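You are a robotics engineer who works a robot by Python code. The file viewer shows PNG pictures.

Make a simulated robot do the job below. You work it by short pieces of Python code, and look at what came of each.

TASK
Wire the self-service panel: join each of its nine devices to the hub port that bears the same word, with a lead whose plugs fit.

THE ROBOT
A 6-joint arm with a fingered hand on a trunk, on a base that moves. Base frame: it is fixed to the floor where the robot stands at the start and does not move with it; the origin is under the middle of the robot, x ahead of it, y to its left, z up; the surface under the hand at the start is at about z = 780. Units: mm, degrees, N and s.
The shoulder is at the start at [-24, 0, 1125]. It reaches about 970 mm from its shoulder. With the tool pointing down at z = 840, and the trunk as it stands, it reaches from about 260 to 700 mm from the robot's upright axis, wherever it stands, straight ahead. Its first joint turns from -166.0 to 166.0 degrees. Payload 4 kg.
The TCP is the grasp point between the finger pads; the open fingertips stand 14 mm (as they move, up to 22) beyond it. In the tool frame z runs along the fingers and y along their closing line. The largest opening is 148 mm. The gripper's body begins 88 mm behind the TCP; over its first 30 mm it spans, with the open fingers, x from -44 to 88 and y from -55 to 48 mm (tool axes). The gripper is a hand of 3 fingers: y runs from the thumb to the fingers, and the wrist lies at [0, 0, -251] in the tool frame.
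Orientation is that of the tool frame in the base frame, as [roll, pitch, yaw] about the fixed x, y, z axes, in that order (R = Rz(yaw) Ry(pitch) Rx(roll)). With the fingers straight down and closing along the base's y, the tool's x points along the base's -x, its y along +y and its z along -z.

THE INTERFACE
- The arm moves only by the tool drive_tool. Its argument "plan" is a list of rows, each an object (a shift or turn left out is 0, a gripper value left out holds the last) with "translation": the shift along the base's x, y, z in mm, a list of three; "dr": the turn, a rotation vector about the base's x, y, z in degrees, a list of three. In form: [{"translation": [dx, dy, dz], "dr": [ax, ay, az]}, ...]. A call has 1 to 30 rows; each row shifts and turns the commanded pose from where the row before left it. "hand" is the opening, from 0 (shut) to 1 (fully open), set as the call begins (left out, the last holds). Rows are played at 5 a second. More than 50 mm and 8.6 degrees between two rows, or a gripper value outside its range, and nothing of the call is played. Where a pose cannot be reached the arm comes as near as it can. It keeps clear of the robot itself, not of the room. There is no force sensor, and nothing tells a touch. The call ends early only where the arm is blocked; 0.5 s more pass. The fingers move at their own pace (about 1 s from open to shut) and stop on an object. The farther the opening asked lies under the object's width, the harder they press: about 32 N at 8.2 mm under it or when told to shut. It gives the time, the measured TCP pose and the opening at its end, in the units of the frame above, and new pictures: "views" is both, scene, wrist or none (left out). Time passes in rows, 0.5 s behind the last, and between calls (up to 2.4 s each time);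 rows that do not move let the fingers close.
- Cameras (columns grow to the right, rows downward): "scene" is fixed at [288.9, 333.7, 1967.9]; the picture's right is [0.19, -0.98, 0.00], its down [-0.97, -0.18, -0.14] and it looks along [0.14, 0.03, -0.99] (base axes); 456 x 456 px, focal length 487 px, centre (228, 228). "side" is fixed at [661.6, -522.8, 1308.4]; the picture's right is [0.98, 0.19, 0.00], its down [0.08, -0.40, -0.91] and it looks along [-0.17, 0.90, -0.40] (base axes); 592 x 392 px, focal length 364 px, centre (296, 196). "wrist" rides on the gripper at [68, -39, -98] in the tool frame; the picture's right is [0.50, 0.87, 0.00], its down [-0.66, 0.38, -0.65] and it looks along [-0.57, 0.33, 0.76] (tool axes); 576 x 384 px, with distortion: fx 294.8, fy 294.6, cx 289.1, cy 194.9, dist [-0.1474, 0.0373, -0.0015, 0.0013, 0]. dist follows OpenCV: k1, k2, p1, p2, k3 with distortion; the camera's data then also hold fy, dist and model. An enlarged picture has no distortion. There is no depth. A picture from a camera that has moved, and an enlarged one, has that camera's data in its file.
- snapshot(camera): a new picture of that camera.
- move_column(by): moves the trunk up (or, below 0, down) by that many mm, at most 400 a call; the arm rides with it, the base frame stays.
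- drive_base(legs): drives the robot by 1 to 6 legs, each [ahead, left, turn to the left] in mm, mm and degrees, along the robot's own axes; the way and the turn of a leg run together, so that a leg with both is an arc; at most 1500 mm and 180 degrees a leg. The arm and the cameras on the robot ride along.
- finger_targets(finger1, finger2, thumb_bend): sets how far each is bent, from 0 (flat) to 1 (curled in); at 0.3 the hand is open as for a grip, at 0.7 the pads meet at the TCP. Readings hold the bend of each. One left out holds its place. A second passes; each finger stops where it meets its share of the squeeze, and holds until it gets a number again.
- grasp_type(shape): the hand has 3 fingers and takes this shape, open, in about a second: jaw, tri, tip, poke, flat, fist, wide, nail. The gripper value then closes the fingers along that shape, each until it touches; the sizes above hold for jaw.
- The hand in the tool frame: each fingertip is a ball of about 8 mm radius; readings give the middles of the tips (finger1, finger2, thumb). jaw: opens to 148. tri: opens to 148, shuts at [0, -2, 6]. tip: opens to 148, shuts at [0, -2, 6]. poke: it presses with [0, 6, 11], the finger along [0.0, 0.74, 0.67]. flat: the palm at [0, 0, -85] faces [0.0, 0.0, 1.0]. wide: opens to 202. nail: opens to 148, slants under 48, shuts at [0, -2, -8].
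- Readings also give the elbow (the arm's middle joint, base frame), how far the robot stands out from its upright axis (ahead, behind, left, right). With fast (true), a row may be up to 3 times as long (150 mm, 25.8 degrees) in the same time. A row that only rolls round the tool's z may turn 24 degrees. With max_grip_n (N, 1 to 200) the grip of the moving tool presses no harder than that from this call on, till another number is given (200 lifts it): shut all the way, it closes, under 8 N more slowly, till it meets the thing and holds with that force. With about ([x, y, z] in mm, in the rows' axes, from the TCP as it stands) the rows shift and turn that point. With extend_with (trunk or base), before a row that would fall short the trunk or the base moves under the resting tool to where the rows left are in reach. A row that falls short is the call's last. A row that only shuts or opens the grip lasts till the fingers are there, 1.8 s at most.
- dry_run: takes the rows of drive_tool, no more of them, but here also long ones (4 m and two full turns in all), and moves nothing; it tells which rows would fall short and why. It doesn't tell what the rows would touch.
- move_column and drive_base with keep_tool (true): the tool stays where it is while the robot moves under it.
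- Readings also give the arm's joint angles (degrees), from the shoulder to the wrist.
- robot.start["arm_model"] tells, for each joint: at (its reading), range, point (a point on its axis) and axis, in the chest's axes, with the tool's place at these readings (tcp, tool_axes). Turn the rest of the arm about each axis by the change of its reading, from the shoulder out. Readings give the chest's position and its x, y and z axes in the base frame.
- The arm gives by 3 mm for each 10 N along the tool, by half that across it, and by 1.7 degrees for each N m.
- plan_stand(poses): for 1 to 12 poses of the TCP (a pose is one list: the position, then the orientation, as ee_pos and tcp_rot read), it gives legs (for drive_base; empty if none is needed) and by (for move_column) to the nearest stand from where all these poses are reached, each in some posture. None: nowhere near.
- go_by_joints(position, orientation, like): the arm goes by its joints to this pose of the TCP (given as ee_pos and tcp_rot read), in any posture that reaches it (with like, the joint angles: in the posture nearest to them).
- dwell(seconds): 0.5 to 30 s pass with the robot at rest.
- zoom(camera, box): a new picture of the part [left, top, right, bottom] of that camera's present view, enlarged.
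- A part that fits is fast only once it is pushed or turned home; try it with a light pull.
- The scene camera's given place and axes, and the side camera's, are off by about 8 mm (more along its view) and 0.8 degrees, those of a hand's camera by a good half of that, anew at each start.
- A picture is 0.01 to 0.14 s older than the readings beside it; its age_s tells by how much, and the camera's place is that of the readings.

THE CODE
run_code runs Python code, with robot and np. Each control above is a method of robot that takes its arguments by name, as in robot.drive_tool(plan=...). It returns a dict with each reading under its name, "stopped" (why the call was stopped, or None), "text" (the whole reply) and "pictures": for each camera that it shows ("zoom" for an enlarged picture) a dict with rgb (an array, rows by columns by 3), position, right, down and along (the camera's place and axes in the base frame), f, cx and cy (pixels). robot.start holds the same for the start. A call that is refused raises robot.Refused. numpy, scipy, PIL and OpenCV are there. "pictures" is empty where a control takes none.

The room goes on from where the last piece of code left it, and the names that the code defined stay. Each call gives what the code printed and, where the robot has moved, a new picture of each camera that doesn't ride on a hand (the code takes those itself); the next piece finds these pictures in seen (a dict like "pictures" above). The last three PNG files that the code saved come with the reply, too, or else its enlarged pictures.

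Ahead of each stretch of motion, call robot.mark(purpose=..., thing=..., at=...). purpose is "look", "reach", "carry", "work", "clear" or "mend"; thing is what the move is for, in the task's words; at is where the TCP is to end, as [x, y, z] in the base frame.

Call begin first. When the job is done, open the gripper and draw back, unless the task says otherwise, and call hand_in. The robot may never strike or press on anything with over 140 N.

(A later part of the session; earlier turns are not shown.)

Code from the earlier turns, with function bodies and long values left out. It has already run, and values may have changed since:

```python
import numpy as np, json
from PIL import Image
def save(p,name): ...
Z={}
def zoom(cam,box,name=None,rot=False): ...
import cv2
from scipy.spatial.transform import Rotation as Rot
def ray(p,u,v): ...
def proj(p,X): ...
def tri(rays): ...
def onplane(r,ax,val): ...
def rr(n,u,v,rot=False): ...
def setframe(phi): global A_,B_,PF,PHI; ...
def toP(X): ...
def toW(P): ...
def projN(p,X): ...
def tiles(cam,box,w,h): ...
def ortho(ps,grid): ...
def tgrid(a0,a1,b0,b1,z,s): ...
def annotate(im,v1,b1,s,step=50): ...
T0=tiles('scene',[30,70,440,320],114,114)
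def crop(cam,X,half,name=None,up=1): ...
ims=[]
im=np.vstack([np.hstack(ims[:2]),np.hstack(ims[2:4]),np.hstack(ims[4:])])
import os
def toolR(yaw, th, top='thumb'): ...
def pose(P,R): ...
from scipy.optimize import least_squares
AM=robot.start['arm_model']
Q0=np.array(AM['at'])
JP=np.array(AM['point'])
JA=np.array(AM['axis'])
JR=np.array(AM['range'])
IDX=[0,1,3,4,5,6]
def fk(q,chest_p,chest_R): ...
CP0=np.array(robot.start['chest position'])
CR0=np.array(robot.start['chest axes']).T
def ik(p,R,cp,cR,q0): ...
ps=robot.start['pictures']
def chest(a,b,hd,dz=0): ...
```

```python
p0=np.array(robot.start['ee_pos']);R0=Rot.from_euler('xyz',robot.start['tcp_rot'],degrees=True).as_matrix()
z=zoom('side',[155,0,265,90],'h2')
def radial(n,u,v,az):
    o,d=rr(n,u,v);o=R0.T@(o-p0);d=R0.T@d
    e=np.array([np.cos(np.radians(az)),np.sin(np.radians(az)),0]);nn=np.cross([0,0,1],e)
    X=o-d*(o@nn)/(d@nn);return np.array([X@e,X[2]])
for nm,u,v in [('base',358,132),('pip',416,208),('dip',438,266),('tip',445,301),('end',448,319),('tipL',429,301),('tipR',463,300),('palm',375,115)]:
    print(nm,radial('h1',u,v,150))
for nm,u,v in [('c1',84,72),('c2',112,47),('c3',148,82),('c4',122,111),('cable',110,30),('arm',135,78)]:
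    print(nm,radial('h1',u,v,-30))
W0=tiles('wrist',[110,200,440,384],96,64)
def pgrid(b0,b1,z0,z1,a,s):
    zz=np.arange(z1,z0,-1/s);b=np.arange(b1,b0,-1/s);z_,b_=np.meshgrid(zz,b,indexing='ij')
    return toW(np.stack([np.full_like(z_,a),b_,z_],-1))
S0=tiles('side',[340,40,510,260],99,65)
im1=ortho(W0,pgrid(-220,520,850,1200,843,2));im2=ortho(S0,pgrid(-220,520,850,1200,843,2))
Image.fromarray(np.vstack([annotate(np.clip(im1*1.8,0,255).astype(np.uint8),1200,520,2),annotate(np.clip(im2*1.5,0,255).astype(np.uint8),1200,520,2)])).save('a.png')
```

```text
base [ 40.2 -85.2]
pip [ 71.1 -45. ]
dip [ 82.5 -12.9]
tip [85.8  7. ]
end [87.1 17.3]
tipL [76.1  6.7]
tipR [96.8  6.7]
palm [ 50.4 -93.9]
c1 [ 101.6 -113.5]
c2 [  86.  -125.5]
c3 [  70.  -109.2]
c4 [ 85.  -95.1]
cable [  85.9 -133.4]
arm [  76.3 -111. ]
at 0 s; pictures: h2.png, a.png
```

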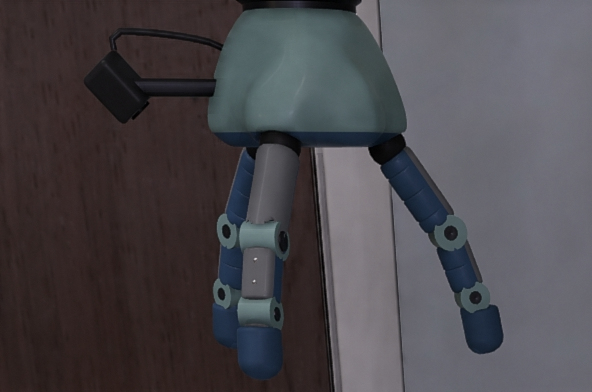

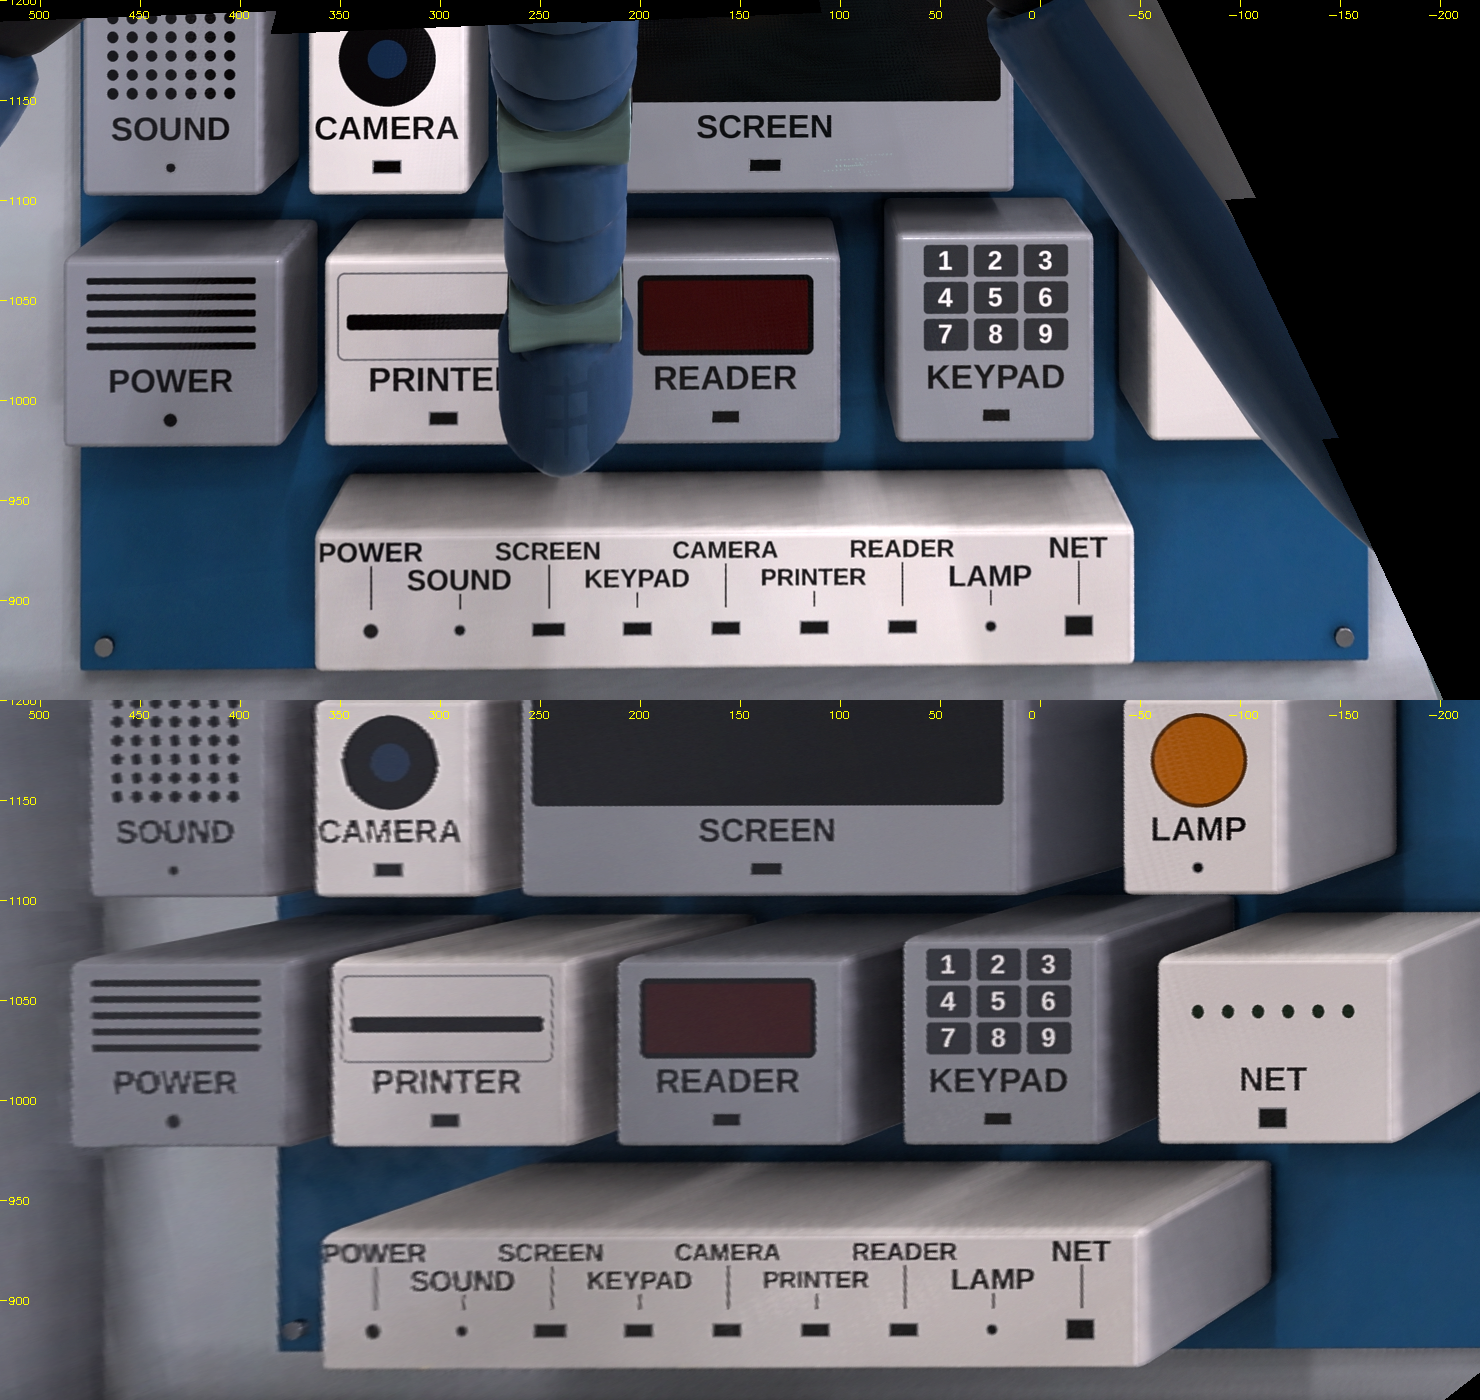

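```python
LOG=[]
def st(r,show=True):
    global S
    S=r;LOG.append({k:v for k,v in r.items() if k not in('pictures','text')})
    if show: print('t',r['time_s'],'P',toP(r['ee_pos']),'rot',r['tcp_rot'],'q',r['joint angles'],'bend',r['bend'],'stopped',r['stopped'])
    return r
WS=[]  # wrist shots with the tool pose
WS.append(dict(p=np.array(robot.start['ee_pos']),rot=robot.start['tcp_rot'],pics=W0))
robot.mark(purpose='reach',thing='first lead',at=[322,292,996])
r=st(robot.move_column(by=-230));print(r['text'])
```

```text
t 3.4 P [403.2 158.9 997.3] rot [180.0, -0.2, -179.9] q [-49.7, 0.2, 0.0, 87.0, -10.4, 84.0, -40.0] bend [0.3, 0.3, 0.3] stopped None
time_s: 3.4
ee_pos: [320.8, 291.4, 997.3]
tcp_rot: [180.0, -0.2, -179.9]
opening: 148.3
shape: jaw
bend: [0.3, 0.3, 0.3]
fingertips: [[71.1, 40.9, 6.6], [-71.1, 41.1, 6.3], [-0.5, -81.3, 5.7]]
joint angles: [-49.7, 0.2, 0.0, 87.0, -10.4, 84.0, -40.0]
elbow: [96.0, 27.4, 1247.0]
trunk travel left (down, up): [-45.0, 272.0]
robot x, y, heading: [1.1, -0.4, -0.2]
stands out: [405.0, 314.0, 356.0, 260.0]
chest position: [-49.7, 0.2, 897.3]
chest axes: [[0.9714, 0.0, -0.2376], [0.0, 1.0, 0.0], [0.2376, 0.0, 0.9714]]
at 3 s; pictures: scene, side
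```

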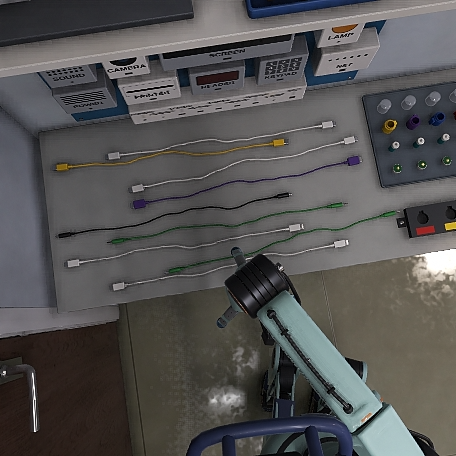

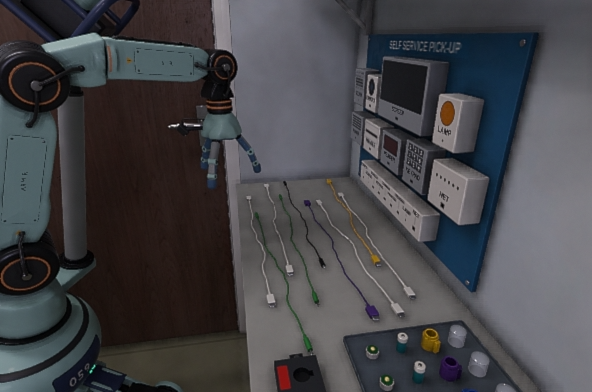

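```python
def toolpose(r=None):
    r=r or S;return np.array(r['ee_pos'],float),Rot.from_euler('xyz',r['tcp_rot'],degrees=True).as_matrix()
w=robot.snapshot(camera='wrist')['pictures']['wrist'];save(w,'a.png')
WS.append(dict(p=np.array(S['ee_pos']),rot=S['tcp_rot'],pics=tiles('wrist',[0,0,576,384],144,96),full=w))
CP0=np.array(S['chest position']);CR0=np.array(S['chest axes']).T
for (a,b) in [(130,200),(170,200)]:
    cp,cR=chest(a,b,20.74);print(a,b)
    for P,yaw in [([770,-112,795],-90),([775,565,795],90),([520,-215,795],-90),([460,470,795],90),([465,-85,795],-90),([475,325,795],90),([526,20,795],-90),([830,435,1120],0),([830,-120,1120],0),([830,335,890],0),([830,-20,890],0),([830,200,890],0),([760,200,890],0),([830,160,990],0),([830,137,1120],0)]:
        q,e=ik(toW(P),toolR(yaw,45,'f2'),cp,cR,[0,30,0,100,-yaw*-0.7,30,-60]);print(P,yaw,q,round(e,1),toP(fk(q,cp,cR)[2][2]))
```

```text
130 200
[770, -112, 795] -90 [ 12.2  44.4   0.   52.6 -45.5  66.7  36.1] 0.0 [ 441.1  138.9 1057.3]
[775, 565, 795] 90 [ -16.7   49.     0.    43.9   43.3   66.6 -149.5] 0.0 [ 447.1  288.3 1031.2]
[520, -215, 795] -90 [ 32.1  16.8   0.  108.8 -63.2  34.8  51.5] 0.0 [ 311.   123.3 1198.6]
[460, 470, 795] 90 [ -20.1    1.1    0.   126.    55.1   41.6 -172. ] 36.8 [ 239.4  215.7 1243.1]
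[465, -85, 795] -90 [ 18.3   4.    0.  128.8 -68.4  41.7  69.2] 0.0 [ 256.4  180.1 1236.1]
[475, 325, 795] 90 [  -0.8   -1.2    0.   123.1   43.4   56.3 -172. ] 75.4 [ 228.   200.6 1247.4]
[526, 20, 795] -90 [  0.4   8.3   0.  120.4 -58.8  55.6  72.4] 0.0 [ 285.2  199.5 1223. ]
[830, 435, 1120] 0 [-28.6  30.4   0.   26.5 -25.8  69.8 -34.7] 0.0 [ 371.2  306.5 1138.9]
[830, -120, 1120] 0 [ 36.5  40.    0.   12.1  31.6  74.7 -88.8] 20.5 [ 382.4   39.7 1093.6]
[830, 335, 890] 0 [-15.5  19.1   0.   83.8 -35.4  23.3 -18.7] 0.0 [ 339.1  242.7 1185.3]
[830, -20, 890] 0 [  24.4   23.9    0.    76.6   43.8   30.6 -112.8] 0.0 [ 352.2  123.2 1167.3]
[830, 200, 890] 0 [  0.   16.3   0.   87.9   0.1  17.1 -60.1] 0.0 [ 329.6  200.1 1195.4]
[760, 200, 890] 0 [  0.    6.5   0.  103.6   0.1  11.1 -60.1] 0.0 [ 274.7  200.2 1228.3]
[830, 160, 990] 0 [  5.   12.5   0.   77.    8.   32.1 -69.4] 0.0 [ 308.9  189.9 1209.2]
[830, 137, 1120] 0 [  8.3  15.    0.   51.4   8.7  55.4 -69.3] 0.0 [ 321.7  180.8 1200.4]
170 200
[770, -112, 795] -90 [ 13.   36.8   0.   67.8 -48.1  61.   41.6] 0.0 [ 456.3  142.8 1100.4]
[775, 565, 795] 90 [ -17.7   40.3    0.    61.4   46.2   59.6 -155.7] 0.0 [ 462.4  282.6 1082.3]
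[520, -215, 795] -90 [ 35.   13.3   0.  115.7 -68.3  31.4  55.6] 0.0 [ 331.9  129.8 1211.8]
[460, 470, 795] 90 [ -23.1   -3.9    0.   132.8   56.6   38.4 -172. ] 39.0 [ 250.   205.1 1252.8]
[465, -85, 795] -90 [ 20.6  -0.1   0.  135.6 -72.3  39.2  72.3] 0.0 [ 272.4  187.  1245.7]
[475, 325, 795] 90 [  -2.1   -7.5    0.   130.7   43.6   53.8 -172. ] 79.1 [ 228.2  199.8 1258.2]
[526, 20, 795] -90 [  0.5   3.9   0.  127.9 -60.7  54.   75.6] 0.0 [ 299.1  199.7 1235.5]
[830, 435, 1120] 0 [-30.9  18.5   0.   48.1 -29.8  62.1 -27.8] 0.0 [ 360.1  279.8 1191.8]
[830, -120, 1120] 0 [ 39.2  34.7   0.   20.3  33.9  75.8 -92.3] 0.0 [ 401.5   45.5 1123. ]
[830, 335, 890] 0 [-16.8  13.6   0.   93.2 -43.5  21.   -9.6] 0.0 [ 350.   236.3 1206.6]
[830, -20, 890] 0 [  26.2   18.4    0.    86.4   51.1   29.1 -121.6] 0.0 [ 365.5  132.  1190.7]
[830, 200, 890] 0 [  0.   10.6   0.   97.2   0.1  13.5 -60.1] 0.0 [ 338.4  200.2 1215.7]
[760, 200, 890] 0 [  0.    1.1   0.  111.6   0.2   8.5 -60.2] 0.0 [ 282.4  200.2 1242.3]
[830, 160, 990] 0 [  5.4   6.1   0.   86.7   9.7  28.8 -71.3] 0.0 [ 312.3  192.8 1229.4]
[830, 137, 1120] 0 [  9.2   6.9   0.   64.3  10.1  50.9 -71.2] 0.0 [ 315.9  187.1 1227.5]
at 3 s; pictures: a.png
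```

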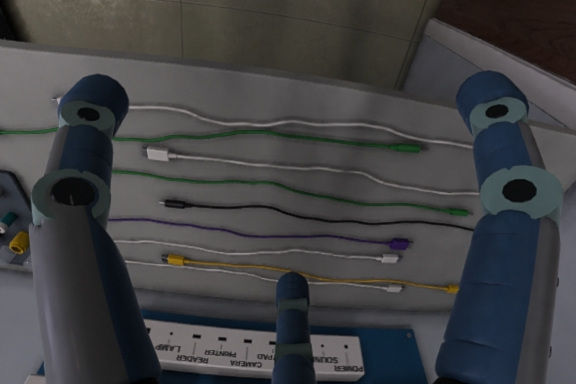

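```python
robot.mark(purpose='reach',thing='first lead',at=[float(x) for x in toW([470,470,997])])
r=st(robot.drive_base(legs=[[112,208,20.9]]));print(r['text']);print(toP(r['robot x, y, heading'][:2]+[0]))
w=robot.snapshot(camera='wrist')['pictures']['wrist'];save(w,'a.png')
WS.append(dict(p=np.array(S['ee_pos']),rot=S['tcp_rot'],pics=tiles('wrist',[0,0,576,384],144,96),full=w))
```

```text
t 5.9 P [467.7 474.2 995.7] rot [-180.0, -0.1, -159.4] q [-49.6, 0.3, 0.0, 87.0, -10.4, 84.0, -40.0] bend [0.3, 0.3, 0.3] stopped None
time_s: 5.9
ee_pos: [269.5, 609.1, 995.7]
tcp_rot: [-180.0, -0.1, -159.4]
opening: 148.3
shape: jaw
bend: [0.3, 0.3, 0.3]
fingertips: [[71.1, 40.9, 6.6], [-71.1, 41.1, 6.3], [-0.5, -81.3, 5.7]]
joint angles: [-49.6, 0.3, 0.0, 87.0, -10.4, 84.0, -40.0]
elbow: [151.4, 282.9, 1245.9]
trunk travel left (down, up): [-46.0, 271.0]
robot x, y, heading: [71.7, 217.4, 20.7]
stands out: [405.0, 314.0, 355.0, 260.0]
chest position: [25.4, 204.6, 897.9]
chest axes: [[0.9087, 0.3434, -0.2373], [-0.3535, 0.9354, 0.0002], [0.2221, 0.0837, 0.9714]]
[144.  177.9   0. ]
at 6 s; pictures: scene, side, a.png
```

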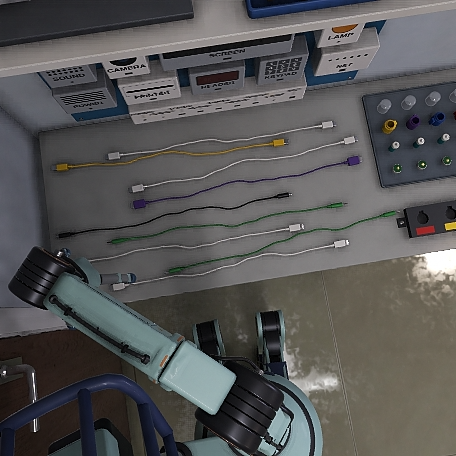

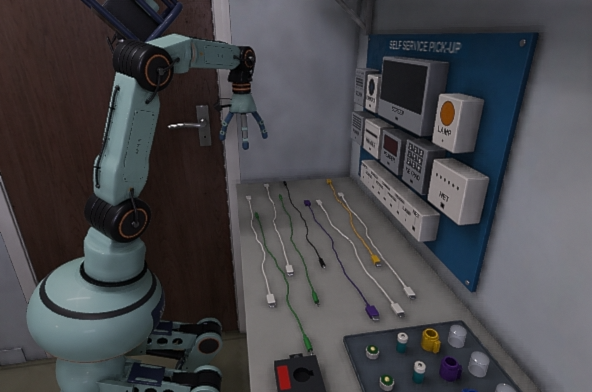

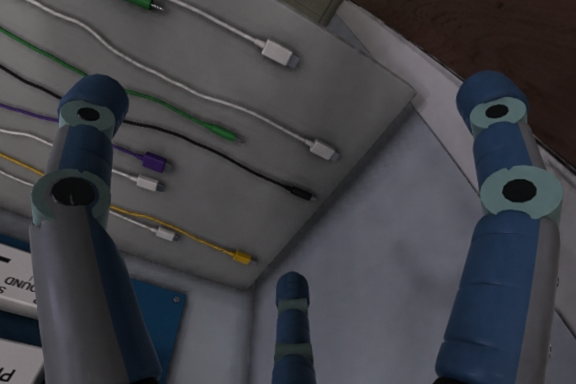

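```python
from scipy.spatial.transform import Slerp
from scipy.interpolate import PchipInterpolator
TH=47.0
def chestnow(): return np.array(S['chest position']),np.array(S['chest axes']).T
def rows_for(way,step=40,ang=7.0,start=None,ease=True):
    """way: list of (pos world, R). smooth path from the present commanded pose."""
    p,R=start or CMD
    ps=[p]+[np.array(w[0],float) for w in way];Rs=[R]+[w[1] for w in way]
    seg=[max(np.linalg.norm(ps[i+1]-ps[i])/step,np.degrees(np.linalg.norm(Rot.from_matrix(Rs[i+1]@Rs[i].T).as_rotvec()))/ang,1e-3) for i in range(len(way))]
    s=np.r_[0,np.cumsum(seg)]
    f=PchipInterpolator(s,np.array(ps)) if len(way)>1 else (lambda t:np.array([ps[0]+(ps[1]-ps[0])*x/s[-1] for x in t]))
    sl=Slerp(s,Rot.from_matrix(np.array(Rs)))
    n=max(1,int(np.ceil(s[-1])))
    while True:
        if ease and n>=3:
            w=np.ones(n+1);w[0]=.55;w[-1]=.4;t=np.r_[0,np.cumsum(w)];t=t/t[-1]*s[-1]
        else: t=np.linspace(0,s[-1],n+1)
        t[-1]=s[-1];P=f(t);Q=sl(t)
        dP=np.diff(P,axis=0);dR=np.degrees((Q[1:]*Q[:-1].inv()).as_rotvec())
        if np.linalg.norm(dP,axis=1).max()<=min(49,step*1.2) and np.linalg.norm(dR,axis=1).max()<8.5: break
        n+=1
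    return [dict(translation=[float(x) for x in a],dr=[float(x) for x in b]) for a,b in zip(dP,dR)],P,Q
def check(way,**k):
    rows,P,Q=rows_for(way,**k);q=np.array(S['joint angles']);cp,cR=chestnow();out=[]
    for p,R in zip(P[1:],Q[1:].as_matrix()):
        q,e=ik(p,R,cp,cR,q);out.append(np.r_[q[IDX],e,toP(p),toP(p-251*R[:,2])])
    return np.array(out)
def go(way,hand=None,show=True,grip=None,**k):
    global CMD
    rows,P,Q=rows_for(way,**k)
    for i in range(0,len(rows),30):
        kw=dict(plan=rows[i:i+30])
        if hand is not None and i==0: kw['hand']=float(hand)
        if grip is not None and i==0: kw['max_grip_n']=grip
        r=st(robot.drive_tool(**kw),show)
        if r['stopped']:
            print(r['text']);CMD=toolpose();return r
    CMD=(P[-1],Q[-1].as_matrix())
    p,R=toolpose()
    if show: print('  err',np.round(toP(p-CMD[0]),2).tolist(),np.round(toP(np.degrees(Rot.from_matrix(R@CMD[1].T).as_rotvec())),2).tolist())
    return r
CMD=toolpose()
way=[(toW([650,170,965]),toolR(0,TH,'f2'))]
print(check(way))
print(robot.dry_run(plan=rows_for(way)[0])['text'])
```

```text
[[ -47.5   -2.4   90.6  -11.8   80.2  -39.9    0.   478.9  455.5  993.8  466.9  452.4 1244.5]
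 [ -43.2   -6.8   96.1  -13.9   73.8  -40.1    0.   499.3  421.5  990.4  464.6  413.7 1238.9]
 [ -38.2  -10.7  101.1  -15.5   67.   -40.7    0.   519.7  387.5  987.   462.3  376.4 1231.1]
 [ -32.7  -13.9  105.6  -16.4   59.9  -41.7    0.   540.   353.5  983.5  460.4  340.4 1221.2]
 [ -26.5  -16.4  109.7  -16.4   52.2  -43.3    0.   560.4  319.5  980.1  459.1  305.8 1209.3]
 [ -19.8  -18.1  113.2  -15.2   44.   -45.6    0.   580.8  285.6  976.7  458.6  272.7 1195.5]
 [ -13.   -18.9  116.2  -12.5   35.4  -49.     0.   601.1  251.6  973.2  459.2  240.9 1180. ]
 [  -6.2  -18.6  118.7   -7.4   26.7  -54.2    0.   621.5  217.6  969.8  461.1  210.4 1162.7]
 [   0.2  -17.3  120.6    2.2   18.1  -63.4    0.   641.9  183.6  966.4  464.6  181.3 1144. ]
 [   2.5  -16.6  121.2    8.7   14.8  -69.7    0.   650.   170.   965.   466.4  170.  1136.2]]
every row is in reach
fingertips at the last pose, as now bent (base frame): [[501.0, 447.0, 932.0], [605.0, 411.0, 1022.0], [552.0, 315.0, 932.0]]
at 6 s; pictures: scene, side
```

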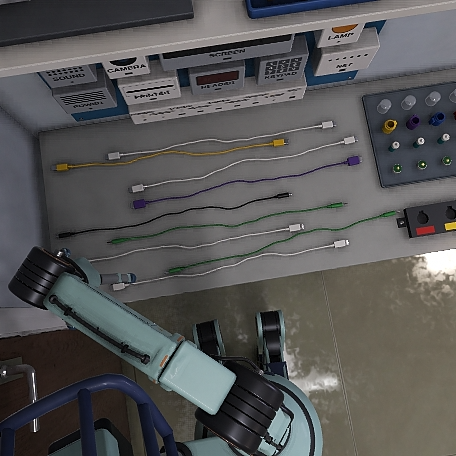

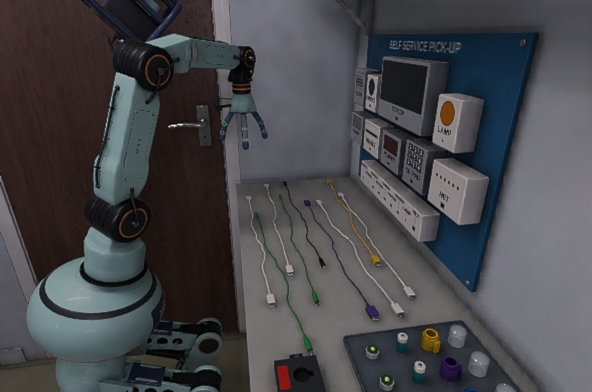

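```python
robot.mark(purpose='reach',thing='white USB lead nearest the panel',at=[float(x) for x in toW([670,160,970])])
r=go([(toW([670,160,970]),toolR(0,TH,'f2'))])
def shot(tile=None,name='a',box=(0,0,576,384)):
    w=robot.snapshot(camera='wrist')['pictures']['wrist']
    if name: Image.fromarray(np.asarray(w['rgb']).astype(np.uint8)).rotate(180).save(name+'.png')
    d=dict(p=np.array(S['ee_pos']),rot=S['tcp_rot'],full=w,tips=np.array(S['fingertips']),pics=tiles('wrist',box,*tile) if tile else [])
    WS.append(d);return d
d=shot((96,64))
im=ortho(d['pics'],pgrid(-220,520,850,1200,843,2))
Image.fromarray(annotate(np.clip(im*1.3,0,255).astype(np.uint8),1200,520,2)).save('b.png')
print(r['text'])
```

```text
t 8.5 P [671.  160.1 969.5] rot [152.0, 39.0, 160.6] q [4.5, -13.7, 0.0, 116.8, 13.8, 17.0, -75.4] bend [0.3, 0.3, 0.3] stopped None
  err [0.96, 0.07, -0.5] [0.07, 0.33, -0.02]
time_s: 8.5
ee_pos: [570.8, 387.3, 969.5]
tcp_rot: [152.0, 39.0, 160.6]
opening: 148.3
shape: jaw
bend: [0.3, 0.3, 0.3]
fingertips: [[71.1, 40.9, 6.6], [-71.1, 41.1, 6.3], [-0.5, -81.3, 5.7]]
joint angles: [4.5, -13.7, 0.0, 116.8, 13.8, 17.0, -75.4]
elbow: [89.1, 233.5, 1261.4]
joints allow a turn about the tool's z of: [250.0, -100.0]
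trunk travel left (down, up): [-46.0, 271.0]
robot x, y, heading: [71.8, 217.8, 20.7]
stands out: [597.0, 313.0, 356.0, 260.0]
chest position: [26.7, 205.8, 896.4]
chest axes: [[0.9086, 0.3435, -0.2376], [-0.3536, 0.9354, 0.0], [0.2223, 0.084, 0.9714]]
at 9 s; pictures: scene, side, a.png, b.png
```

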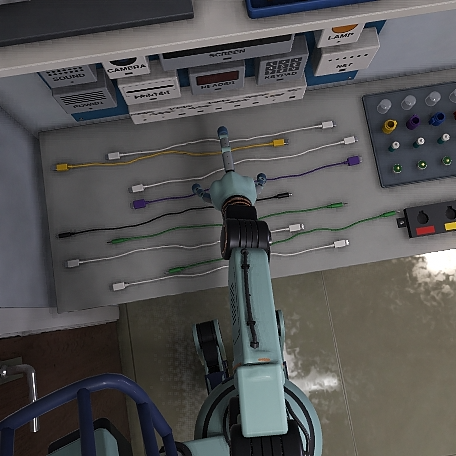

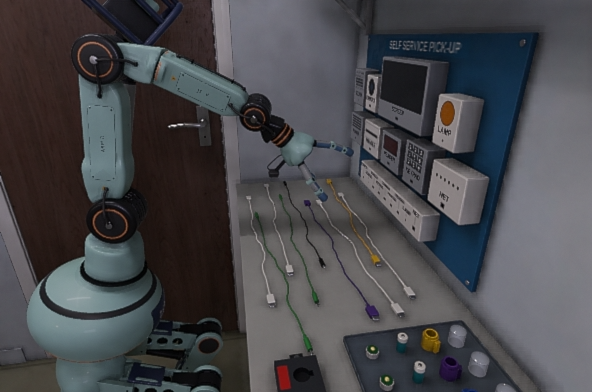

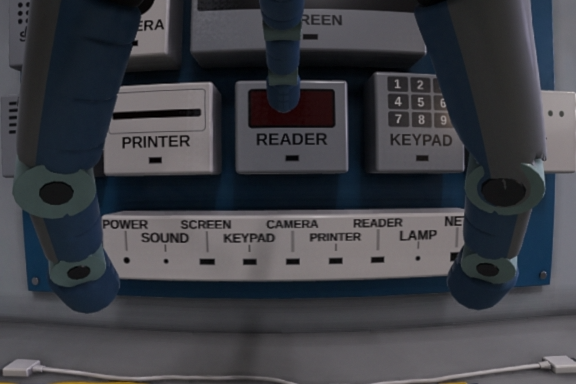

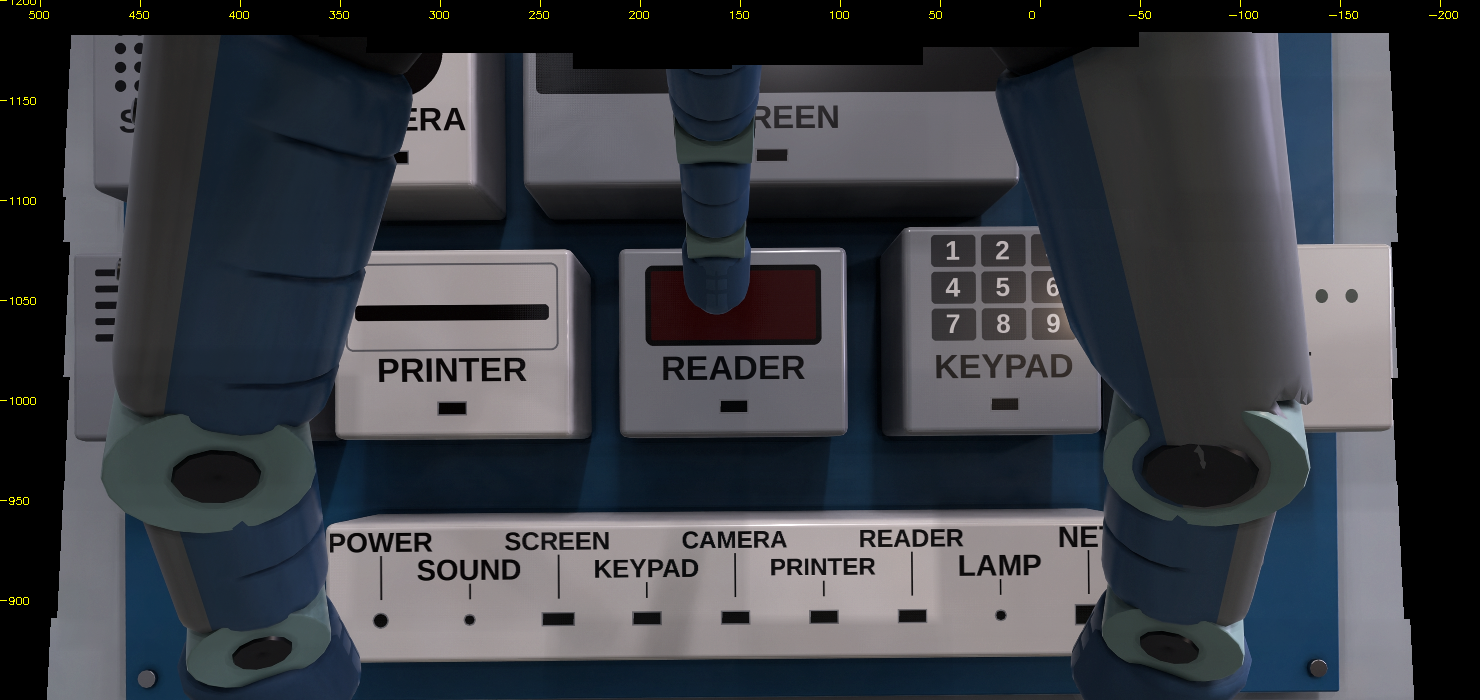

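```python
from scipy import ndimage as ndi
HUBS=['POWER','SOUND','SCREEN','KEYPAD','CAMERA','PRINTER','READER','LAMP','NET']
KIND=dict(POWER='barrel',SOUND='jack',LAMP='jack',SCREEN='hdmi',NET='rj',KEYPAD='usb',CAMERA='usb',PRINTER='usb',READER='usb')
PORT={'h'+n:np.array([843,335-44.3*i,885.]) for i,n in enumerate(HUBS)}
PORT.update({k:np.array([843.,*v]) for k,v in dict(POWER=(434.3,991),PRINTER=(298.6,991),READER=(156.7,991),KEYPAD=(21.5,991),NET=(-116,991),SOUND=(435.6,1116),CAMERA=(326.6,1116),SCREEN=(137.4,1116),LAMP=(-79,1116)).items()})
AREA=dict(barrel=36,jack=19,hdmi=88,rj=120,usb=76)
def kind(n): return KIND[n[1:] if n[0]=='h' else n]
def findport(pics,n,P,half=(20,16),s=6,dbg=None):
    g=pgrid(P[1]-half[0],P[1]+half[0],P[2]-half[1],P[2]+half[1],P[0],s)
    im=ortho(pics,g).astype(float);G=ndi.gaussian_filter(im.mean(2),1)
    bg=np.percentile(G,70)
    if bg<25: return None
    lab,m=ndi.label(G<0.5*bg);best=None
    for i in range(1,m+1):
        M=lab==i;ar=M.sum()/s/s
        if M[0].any() or M[-1].any() or M[:,0].any() or M[:,-1].any(): continue
        if not 0.65<ar/AREA[kind(n)]<1.45: continue
        ys,xs=np.nonzero(M);w,h=(np.ptp(xs)+1)/s,(np.ptp(ys)+1)/s
        if ar/(w*h)<0.68: continue
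        ring=ndi.binary_dilation(M,iterations=int(2.5*s))&~ndi.binary_dilation(M,iterations=int(1.6*s))
        if np.percentile(G[ring],10)<0.7*bg: continue
        c=g[ys,xs].mean(0);dd=np.linalg.norm(toP(c)-P)
        if best is None or dd<best[0]: best=(dd,c,w,h)
    return best
def camray(p,X):
    v=X-p['position'];M=np.array([p['right'],p['down'],p['along']]);v=M@v;return v[:2]/v[2]
S1=tiles('side',[340,40,510,260],99,65)
OBS=[]
def addobs(cam,i,pics,guess=None):
    for n,P in PORT.items():
        b=findport(pics,n,P if guess is None else guess(P))
        if b: OBS.append((cam,i,n,camray(pics[0],b[1])));print(cam,i,n,np.round(toP(b[1])-P,1),round(b[2],1),round(b[3],1))
addobs('side',0,S0);addobs('scene',0,T0)
for i,d in enumerate(WS): addobs('wrist',i,d['pics'])
```

```text
side 0 hPOWER [-0.  -1.2 -0.6] 6.2 6.5
side 0 hSOUND [ 0.  -1.4 -0.4] 4.2 4.3
side 0 hSCREEN [ 0.  -1.2 -0.2] 15.0 6.0
side 0 hKEYPAD [-0.  -1.2 -0.1] 13.2 5.8
side 0 hCAMERA [ 0.  -1.   0.1] 13.3 6.0
side 0 hPRINTER [ 0.  -0.9  0.2] 13.3 5.8
side 0 hREADER [-0.  -0.8  0.3] 13.5 5.8
side 0 hLAMP [ 0.  -0.7  0.4] 4.7 4.5
side 0 hNET [ 0.  -0.5  0.6] 13.2 9.3
side 0 PRINTER [-0.  -1.1 -1.1] 13.0 6.0
side 0 READER [-0.   0.2 -0.7] 12.8 5.3
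side 0 KEYPAD [ 0.  -0.2 -0.2] 13.0 5.5
side 0 NET [ 0.  -0.1  0.2] 13.3 9.3
side 0 CAMERA [-0.  -0.7 -0.8] 13.2 6.0
side 0 SCREEN [-0.  -0.4 -0.2] 14.8 5.3
side 0 LAMP [0.  0.3 0.4] 4.7 4.7
scene 0 SOUND [-0.  -2.6  4.1] 5.7 6.0
wrist 0 hPOWER [-0.  -0.2 -0.4] 6.8 6.8
wrist 0 hSOUND [ 0.  -0.4  0. ] 4.8 4.8
wrist 0 hSCREEN [ 0.  -0.4  0.4] 15.8 6.3
wrist 0 hKEYPAD [-0.  -0.6  0.8] 13.7 6.2
wrist 0 hCAMERA [ 0.  -0.5  1.1] 13.8 6.2
wrist 0 hPRINTER [ 0.  -0.4  1.5] 13.7 6.2
wrist 0 hREADER [-0.  -0.3  1.8] 13.7 6.2
wrist 0 hLAMP [ 0.  -0.1  2.1] 5.0 4.8
wrist 0 hNET [0.  0.3 2.4] 13.3 9.5
wrist 0 POWER [-0.   0.8 -0.9] 6.5 6.3
wrist 0 PRINTER [-0.  -0.1 -0. ] 13.8 6.2
wrist 0 READER [-0.   0.7  0.8] 13.3 5.5
wrist 0 KEYPAD [0.  0.6 1.6] 13.2 5.7
wrist 0 SOUND [-0.  -0.7  0.3] 4.3 4.3
wrist 0 CAMERA [-0.   0.1  0.8] 13.8 6.0
wrist 0 SCREEN [-0.   0.2  1.6] 15.3 5.7
wrist 1 hPOWER [-0.  -0.6  2.4] 7.0 6.8
wrist 1 hSOUND [ 0.  -0.7  2.6] 5.0 4.7
wrist 1 hCAMERA [ 0.  -0.5  3.1] 13.7 6.2
wrist 1 hPRINTER [ 0.  -0.4  3.2] 13.7 6.0
wrist 1 hREADER [-0.  -0.1  3.4] 13.7 6.0
wrist 1 hLAMP [0.  0.1 3.6] 4.8 4.7
wrist 3 hPOWER [-0.  -5.1  4.9] 7.0 7.0
wrist 3 hSOUND [ 0.  -5.3  5.3] 5.0 4.8
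wrist 3 hSCREEN [ 0.  -5.4  5.7] 15.7 6.2
wrist 3 hKEYPAD [-0.  -5.5  6. ] 13.7 6.0
wrist 3 hCAMERA [ 0.  -5.4  6.4] 13.7 6.0
wrist 3 hPRINTER [ 0.  -5.3  6.8] 13.7 6.0
wrist 3 hREADER [-0.  -5.2  7.1] 13.7 6.2
wrist 3 hLAMP [ 0.  -5.1  7.6] 4.8 4.8
wrist 3 PRINTER [-0.  -4.5  5. ] 13.8 6.2
wrist 3 READER [-0.  -3.5  6.1] 13.3 5.8
wrist 3 KEYPAD [-0.  -3.7  7.2] 13.3 5.5
wrist 3 SCREEN [-0.  -3.2  6.7] 15.2 5.7
at 9 s; pictures: 191_zoom.png, 192_zoom.png, 193_zoom.png
```

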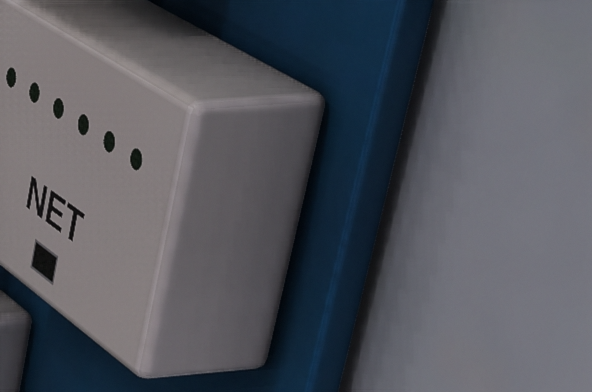

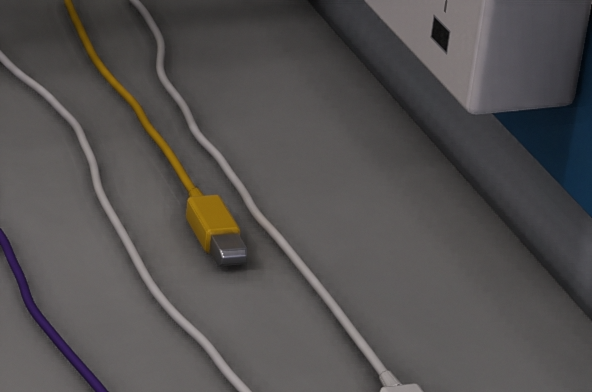

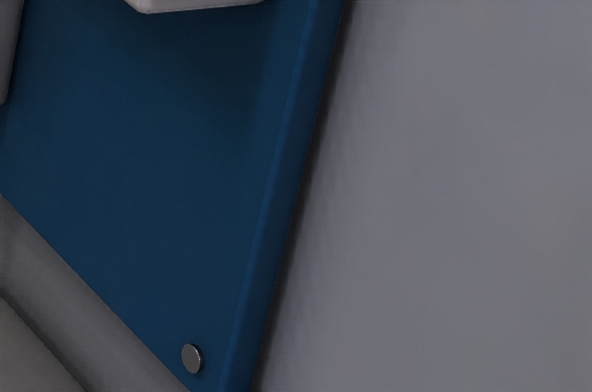

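```python
from scipy.spatial import ConvexHull
DIM=dict(usb=dict(L=27.,W=15.5,H=10.,tl=8.5,tw=12.,th=4.5),hdmi=dict(L=27.,W=19.,H=11.,tl=8.5,tw=14.,th=4.5),rj=dict(L=27.,W=14.5,H=12.5,tl=11.5,tw=11.7,th=8.),
 jack=dict(L=28.,W=10.,H=10.,tl=12.5,tw=3.5,th=3.5),barrel=dict(L=28.,W=11.,H=11.,tl=8.5,tw=5.5,th=5.5))
_sp=np.array([[np.cos(a)*np.cos(e),np.sin(a)*np.cos(e),np.sin(e)] for a in np.linspace(0,np.pi/2,5) for e in np.linspace(0,np.pi/2,5)])
def rbox(x0,x1,W,H,rho):
    c=np.array([(x0+x1)/2,0,0]);h=np.array([(x1-x0)/2,W/2,H/2])-rho
    return np.vstack([c+np.array([i,j,k])*(h+rho*_sp) for i in(-1,1) for j in(-1,1) for k in(-1,1)])
def rcyl(x0,x1,R0_,R1_,rho):
    a=np.linspace(0,2*np.pi,40,endpoint=False);o=[]
    for x,sg,R in((x0,-1,R0_),(x1,1,R1_)):
        for e in np.linspace(0,np.pi/2,4):
            o.append(np.c_[np.full(40,x-sg*rho+sg*rho*np.sin(e)),(R-rho+rho*np.cos(e))*np.cos(a),(R-rho+rho*np.cos(e))*np.sin(a)])
    return np.vstack(o)
def parts(k,D=None):
    D=D or DIM[k]
    if k in('jack','barrel'): return [rcyl(-D['L'],0,D['W']/2,D['W']/2,1.0),rcyl(-1,D['tl'],D['tw']/2,D['tw']/2,D['tw']*.35),rcyl(-D['L']-10,-D['L']+1,2.8,4.2,.2)]
    return [rbox(-D['L'],0,D['W'],D['H'],1.5),rbox(-1,D['tl'],D['tw'],D['th'],.6),rcyl(-D['L']-10,-D['L']+1,2.7,3.7,.2)]
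def PR(x): # plug pose (a,b,z,yaw,pitch up,roll) -> world
    return toW(x[:3]),PF@Rot.from_euler('ZYX',[x[3],-x[4],x[5]],degrees=True).as_matrix()
def silh(p,k,x,D=None,use=(0,),sp=0.8,occ=None):
    t,R=PR(x);pp=parts(k,D);uv=[projN(p,q@R.T+t) for q in pp];hs=[ConvexHull(u) for u in uv];out=[]
    pxmm=p['f']/((t-p['position'])@p['along'])
    for j in use:
        v=hs[j].vertices
        acc=0
        for a,b in zip(v,np.roll(v,-1)):
            e=uv[j][b]-uv[j][a];L=np.linalg.norm(e)
            if L<1e-6: continue
            n=np.array([e[1],-e[0]])/L
            while acc<L:
                s=acc/L;u=uv[j][a]+s*e;acc+=sp*pxmm
                if any(m!=j and (hs[m].equations[:,:2]@u+hs[m].equations[:,2]).max()<0.7*pxmm for m in range(3)): continue
                if occ is not None and occ(u): continue
                out.append((j,a,b,s,u,n))
            acc-=L
    return out,pxmm
def edges(p,k,x,rng,D=None,use=(0,),occ=None):
    pts,pxmm=silh(p,k,x,D,use,occ=occ)
    if 'sm' not in p: p['sm']=cv2.GaussianBlur(np.log(np.asarray(p['rgb']).astype(np.float32)+12),(0,0),max(.8,0.07*pxmm))
    H,W=p['rgb'].shape[:2];ts=np.arange(-rng*pxmm,rng*pxmm+.01,0.25);out=[];h=max(1,0.12*pxmm)
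    for j,a,b,s,u,n in pts:
        if not(3<u[0]<W-4 and 3<u[1]<H-4): continue
        tg=np.array([-n[1],n[0]]);g=0
        for o in(-.3*pxmm,0,.3*pxmm):
            q=u+tg*o+ts[:,None]*n
            f=lambda q:np.stack([ndi.map_coordinates(p['sm'][...,c],[q[:,1],q[:,0]],order=1,mode='nearest') for c in range(3)],-1)
            g=g+f(q+h*n)-f(q-h*n)
        g=g/3;g=np.linalg.norm(g.mean(1,keepdims=True)*0.6+(g-g.mean(1,keepdims=True))*2,axis=1)
        i=np.argmax(g*np.exp(-.5*(ts/(rng*pxmm))**2))
        if g[i]<0.03 or i in(0,len(ts)-1): continue
        out.append((j,a,b,s,u+ts[i]*n,n,min(1,g[i]/.12)))
    return out,pxmm
def eres(p,k,x,E,pxmm,D=None):
    if not E: return np.zeros(0)
    t,R=PR(x);pp=parts(k,D);X=np.array([pp[j][a]*(1-s)+pp[j][b]*s for j,a,b,s,*_ in E])
    return ((projN(p,X@R.T+t)-np.array([e[4] for e in E]))*np.array([e[5] for e in E])).sum(1)/pxmm*np.array([e[6] for e in E])
def fitplug(views,k,x0,sig,rngs=(4,3,2,1.2,.7,.5),use=(0,),occ=None,dims=False):
    x0=np.array(x0,float);x=x0.copy();sig=np.array(sig,float);D=dict(DIM[k]);keys=['L','W','H'] if dims else []
    for rng in rngs:
        EE=[edges(p,k,x,rng,D,use,occ[i] if occ else None) for i,p in enumerate(views)]
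        def f(y):
            Dd={**D,**dict(zip(keys,y[6:]))};fs=max(.12,rng*.15)
            r=np.concatenate([eres(p,k,y[:6],E,pm,Dd) for p,(E,pm) in zip(views,EE)])
            r=np.sign(r)*fs*np.sqrt(np.log1p((r/fs)**2))/0.3
            return np.r_[r,(y[:6]-x0)/sig,[(y[6+i]-DIM[k][kk])/.7 for i,kk in enumerate(keys)]]
        s=least_squares(f,np.r_[x,[D[kk] for kk in keys]],diff_step=None,x_scale=1.0);x=s.x[:6];D.update(dict(zip(keys,s.x[6:])))
    return x,EE,D
def overlay(p,k,x,E=None,D=None,gain=1.4,rot=False,up=1):
    im=np.clip(np.asarray(p['rgb'])*gain,0,255).astype(np.uint8).copy();t,R=PR(x)
    if up!=1: im=cv2.resize(im,None,fx=up,fy=up,interpolation=cv2.INTER_CUBIC)
    for q in parts(k,D):
        u=(projN(p,q@R.T+t)+.5)*up-.5;cv2.polylines(im,[np.round(u[ConvexHull(u).vertices]*8).astype(np.int32)],True,(255,0,0),1,cv2.LINE_AA,3)
    for e in E or []: cv2.circle(im,tuple(int(round((v+.5)*up-.5)) for v in e[4]),1,(0,255,255),-1)
    return np.ascontiguousarray(im[::-1,::-1]) if rot else im
def sub(pics,X,half=35,px=300):
    """virtual pinhole view of tiles centred on X"""
    p=pics[0];M=np.array([p['right'],p['down'],p['along']]);v=M@(X-p['position']);f=px/2/half*v[2]
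    q=dict(position=np.array(p['position']),right=M[0],down=M[1],along=M[2],f=f,cx=px/2-f*v[0]/v[2],cy=px/2-f*v[1]/v[2])
    uu,vv=np.meshgrid(np.arange(px),np.arange(px));g=q['position']+100*(np.stack([(uu-q['cx'])/f,(vv-q['cy'])/f,np.ones_like(uu)],-1)@np.linalg.inv(M).T)
    q['rgb']=ortho(pics,g);return q
def grid_im(ims,n):
    h=max(i.shape[0] for i in ims);w=max(i.shape[1] for i in ims);ims=[np.pad(i,((0,h-i.shape[0]),(0,w-i.shape[1]),(0,0))) for i in ims]
    while len(ims)%n: ims.append(np.zeros((h,w,3),np.uint8))
    return np.vstack([np.hstack(ims[i:i+n]) for i in range(0,len(ims),n)])
def show(im,name='a'): Image.fromarray(im).save(name+'.png')
S2=tiles('side',[235,170,430,365],99,65);T1=tiles('scene',[40,100,420,300],76,76)
PL={'1R':('usb',[769,-125,785,-91]),'1L':('usb',[783,444,785,90]),'2R':('rj',[744,4,786,-93]),'2L':('rj',[776,575,786,89]),'3R':('usb',[721,-170,785,-87]),'3L':('usb',[690,398,785,91]),
'4R':('hdmi',[666,-170,785.5,-89]),'4L':('hdmi',[650,400,785.5,91]),'5R':('barrel',[609,18,785.5,-90]),'5L':('barrel',[606,592,785.5,90]),'6R':('jack',[562,-107,785,-90]),'6L':('jack',[569,466,785,90]),
'7R':('usb',[526,7,785,-91]),'7L':('usb',[534,578,785,89]),'8R':('jack',[520,-231,785,-86]),'8L':('jack',[474,340,785,92]),'9R':('usb',[468,-94,785,-89]),'9L':('usb',[459,478,785,90])}
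ims=[];PX={}
for n,(k,x) in PL.items():
    x=np.r_[x,0,0];v=sub(T1,PR(x)[0]-10*PR(x)[1][:,0],30,240)
    xf,EE,D=fitplug([v],k,x,[5,5,.01,5,.01,.01],rngs=(2,1.2,.7,.5));PX[n]=xf;print(n,xf);ims.append(overlay(v,k,xf,EE[0][0]))
show(grid_im(ims,6))
```

```text
1R [ 769.5 -124.9  785.   -89.8    0.     0. ]
1L [783.  444.2 785.   88.    0.   -0. ]
2R [743.8   5.1 786.  -93.    0.    0. ]
2L [776.  574.4 786.   87.2   0.   -0. ]
3R [ 720.9 -170.9  785.   -86.2   -0.     0. ]
3L [689.6 397.8 785.   92.4  -0.   -0. ]
4R [ 666.4 -170.6  785.5  -88.4    0.    -0. ]
4L [649.8 399.2 785.5  91.8  -0.    0. ]
5R [610.   18.6 785.5 -89.5   0.   -0. ]
5L [605.3 591.1 785.5  90.6  -0.    0. ]
6R [ 562.7 -106.9  785.   -90.6    0.     0. ]
6L [569.1 465.3 785.   89.5   0.   -0. ]
7R [525.9   6.  785.  -90.7   0.    0. ]
7L [533.7 578.4 785.   89.2  -0.    0. ]
8R [ 520.4 -230.4  785.   -85.3   -0.    -0. ]
8L [473.4 339.7 785.   94.7  -0.   -0. ]
9R [468.4 -94.7 785.  -89.    0.    0. ]
9L [459.1 478.  785.   90.9   0.   -0. ]
at 9 s; pictures: a.png
```

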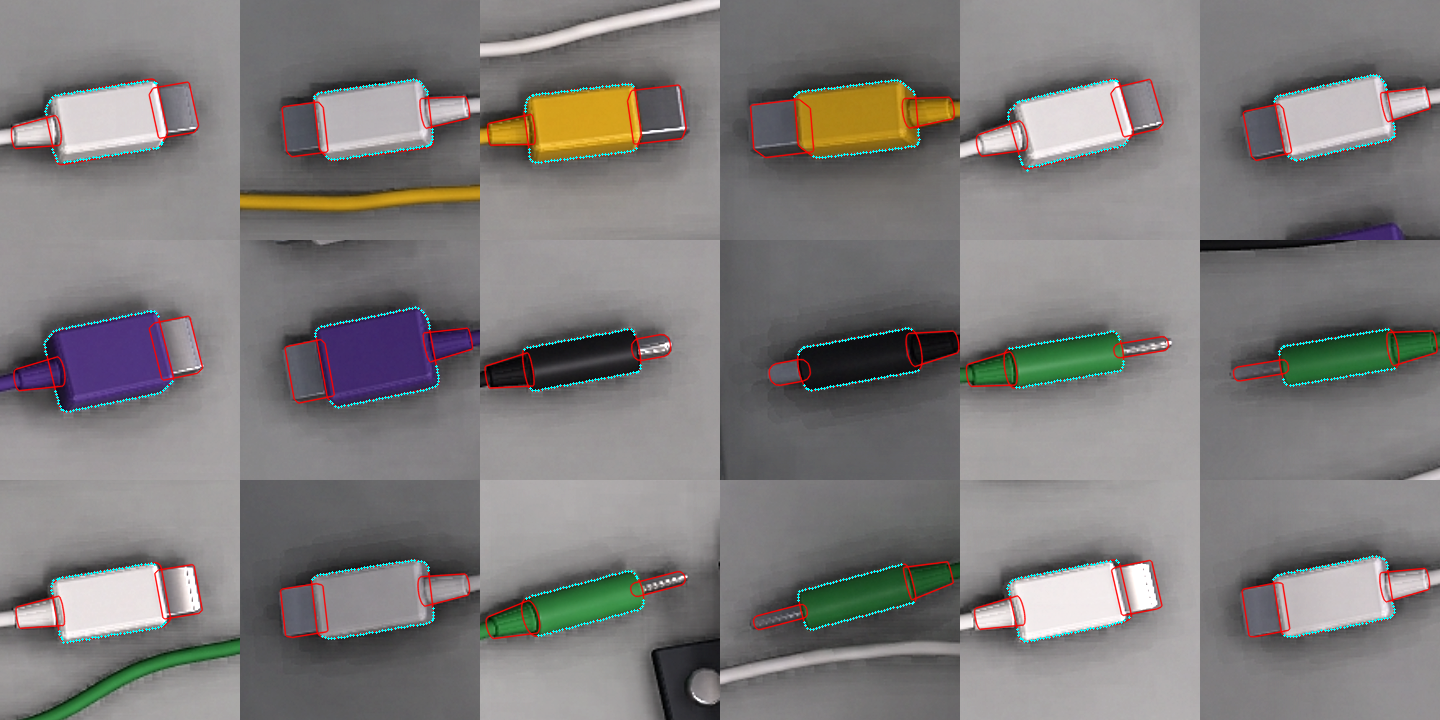

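```python
def coarse(p,k,x,maxmm=14,occ=None,use=(0,2)):
    pts,pm=silh(p,k,x,use=use,occ=occ);sm=cv2.GaussianBlur(np.log(np.asarray(p['rgb']).astype(np.float32)+12),(0,0),max(1.,0.25*pm))
    sm=sm.mean(2,keepdims=True)*.6+(sm-sm.mean(2,keepdims=True))*2
    gx=np.gradient(sm,axis=1);gy=np.gradient(sm,axis=0);m=int(maxmm*pm);sc=np.zeros((2*m+1,2*m+1))
    gx=np.pad(gx,((m,m),(m,m),(0,0)));gy=np.pad(gy,((m,m),(m,m),(0,0)));H,W=sm.shape[:2]
    for j,a,b,s,u,n in pts:
        iu,iv=int(round(u[0])),int(round(u[1]))
        if not(0<=iu<W and 0<=iv<H): continue
        sc+=np.minimum(np.linalg.norm(gx[iv:iv+2*m+1,iu:iu+2*m+1]*n[0]+gy[iv:iv+2*m+1,iu:iu+2*m+1]*n[1],axis=2)*pm,0.5)
    iy,ix=np.unravel_index(sc.argmax(),sc.shape);return np.array([ix-m,iy-m]),sc.max()/max(1,len(pts))
def shiftx(p,x,duv,plane=True):
    t,R=PR(x);u=proj(p,t)+duv;o,d=ray(p,*u)
    X=onplane((o,d),2,t[2]) if plane else o+d*np.linalg.norm(t-o)
    return np.r_[toP(X),x[3:]]
def cen(x): t,R=PR(x);return t-13.5*R[:,0]
POBS=[];ims=[]
for n,(k,_) in PL.items(): POBS.append(('scene',0,n,camray(T1[0],cen(PX[n]))))
WT=tiles('wrist',[0,0,576,384],96,64) if False else None
for cam,i,pics in [('side',0,S2),('wrist',0,[Z['w5'],Z['w6'],Z['w7']]),('wrist',1,WS[1]['pics']),('wrist',2,WS[2]['pics']),('wrist',3,WS[3]['pics'])]:
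    for n,(k,_) in PL.items():
        x=PX[n]
        if (cen(x)-pics[0]['position'])@pics[0]['along']<50: continue
        v=sub(pics,cen(x),36,180)
        if (v['rgb'].sum(2)==0).mean()>0.35: continue
        duv,sc=coarse(v,k,x);x1=shiftx(v,x,duv)
        xf,EE,D=fitplug([v],k,x1,[5,5,.01,2,.01,.01],rngs=(1.5,1,.6))
        r=eres(v,k,xf,*EE[0]);good=(np.abs(r)<.25).sum()/len(silh(v,k,xf)[0])
        im=overlay(v,k,xf,None);cv2.putText(im,'%s%d %s %.2f'%(cam[0],i,n,good),(2,12),0,.45,(255,255,0));ims.append(im)
        POBS.append((cam,i,n,camray(v,cen(xf)),good));print(cam,i,n,(xf-x)[[0,1,3]],round(good,2),round(sc,2))
show(grid_im(ims,9))
```

```text
side 0 1R [13.  17.2  0.2] 0.44 0.17
side 0 1L [  3.4 -38.8  -0.8] 0.53 0.29
side 0 2R [15.9 22.2  1.3] 0.41 0.22
side 0 2L [14.3 -5.5 -0.3] 0.93 0.3
side 0 3R [10.6 14.6  0.5] 0.45 0.18
side 0 3L [14.8  4.8  2.9] 0.55 0.18
side 0 4R [ 9.4 18.1  1.5] 0.42 0.16
side 0 4L [15.4  7.6 -0.2] 0.45 0.16
side 0 5R [12.  20.9  0.7] 0.47 0.21
side 0 5L [ 12.5 -10.7   0.6] 1.0 0.39
side 0 6R [15.7 20.6  1.8] 0.38 0.23
side 0 6L [14.3  0.4 -0.1] 0.61 0.24
side 0 7R [ 4.7 -8.4  0.9] 0.6 0.17
side 0 7L [ 12.  -12.6   1.3] 0.91 0.25
side 0 8R [13.1 15.7 -0.1] 0.5 0.21
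side 0 8L [  5.7 -17.6   0.5] 0.76 0.26
side 0 9R [10.  21.9  0.9] 0.44 0.15
side 0 9L [ 13.3 -10.5   0.2] 0.75 0.2
wrist 0 1R [ 5.  -0.1 -0.1] 0.44 0.12
wrist 0 1L [14.5  3.5  1.3] 0.56 0.3
wrist 0 2R [  8.4 -14.1   1.9] 0.48 0.19
wrist 0 2L [11.5  4.9 -1.1] 0.94 0.49
wrist 0 3R [ -4.6 -11.   -0.6] 0.44 0.16
wrist 0 3L [14.1  0.9 -0.4] 0.54 0.31
wrist 0 4L [13.3  0.3  1.2] 1.0 0.48
wrist 0 6R [12.1 -6.8  1.1] 0.48 0.19
wrist 0 7R [-8.6 -9.   0.5] 0.27 0.16
wrist 1 1R [-20.4  17.6   1.5] 0.65 0.09
wrist 1 1L [  0.9 -14.6  -2.6] 0.88 0.29
wrist 1 2R [24.7 -2.6  1.1] 0.88 0.49
wrist 1 2L [12.7  5.2 -0.2] 0.91 0.46
wrist 1 3R [12.6  1.5  0.1] 0.11 0.04
wrist 1 3L [15.5  1.3  2. ] 0.52 0.26
wrist 1 4R [-16.7  16.8   0.1] 0.77 0.17
wrist 1 4L [14.4  0.4  0.8] 1.0 0.47
wrist 1 5R [22.1 -9.8  0.8] 0.89 0.31
wrist 1 5L [13.4  4.   4.6] 0.47 0.1
wrist 1 6R [ 20.8 -21.    2.3] 0.48 0.11
wrist 1 6L [12.1 -0.2  0.9] 1.0 0.48
wrist 1 7R [ 4.1 13.6 -1.7] 0.52 0.18
wrist 1 7L [19.4 -0.7 -1.3] 0.29 0.16
wrist 1 8L [13.6 -3.1  1. ] 0.99 0.48
wrist 1 9R [ 6.3 10.5 -1.2] 0.33 0.09
wrist 1 9L [14.1 20.5  0.9] 0.15 0.05
wrist 2 1L [  4.  -12.8  -2.8] 0.84 0.32
wrist 2 2L [15.2  7.7 -0.2] 0.78 0.49
wrist 2 3L [16.6  3.6  2. ] 0.98 0.26
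wrist 2 4L [17.3  2.6  1.3] 1.0 0.42
wrist 2 5L [12.5  3.8  1. ] 1.0 0.33
wrist 2 6L [14.9  1.7  1.1] 1.0 0.45
wrist 2 7L [11.8  1.8  1.1] 0.79 0.32
wrist 2 9L [13.  -0.8  1.1] 1.0 0.33
at 9 s; pictures: a.png
```

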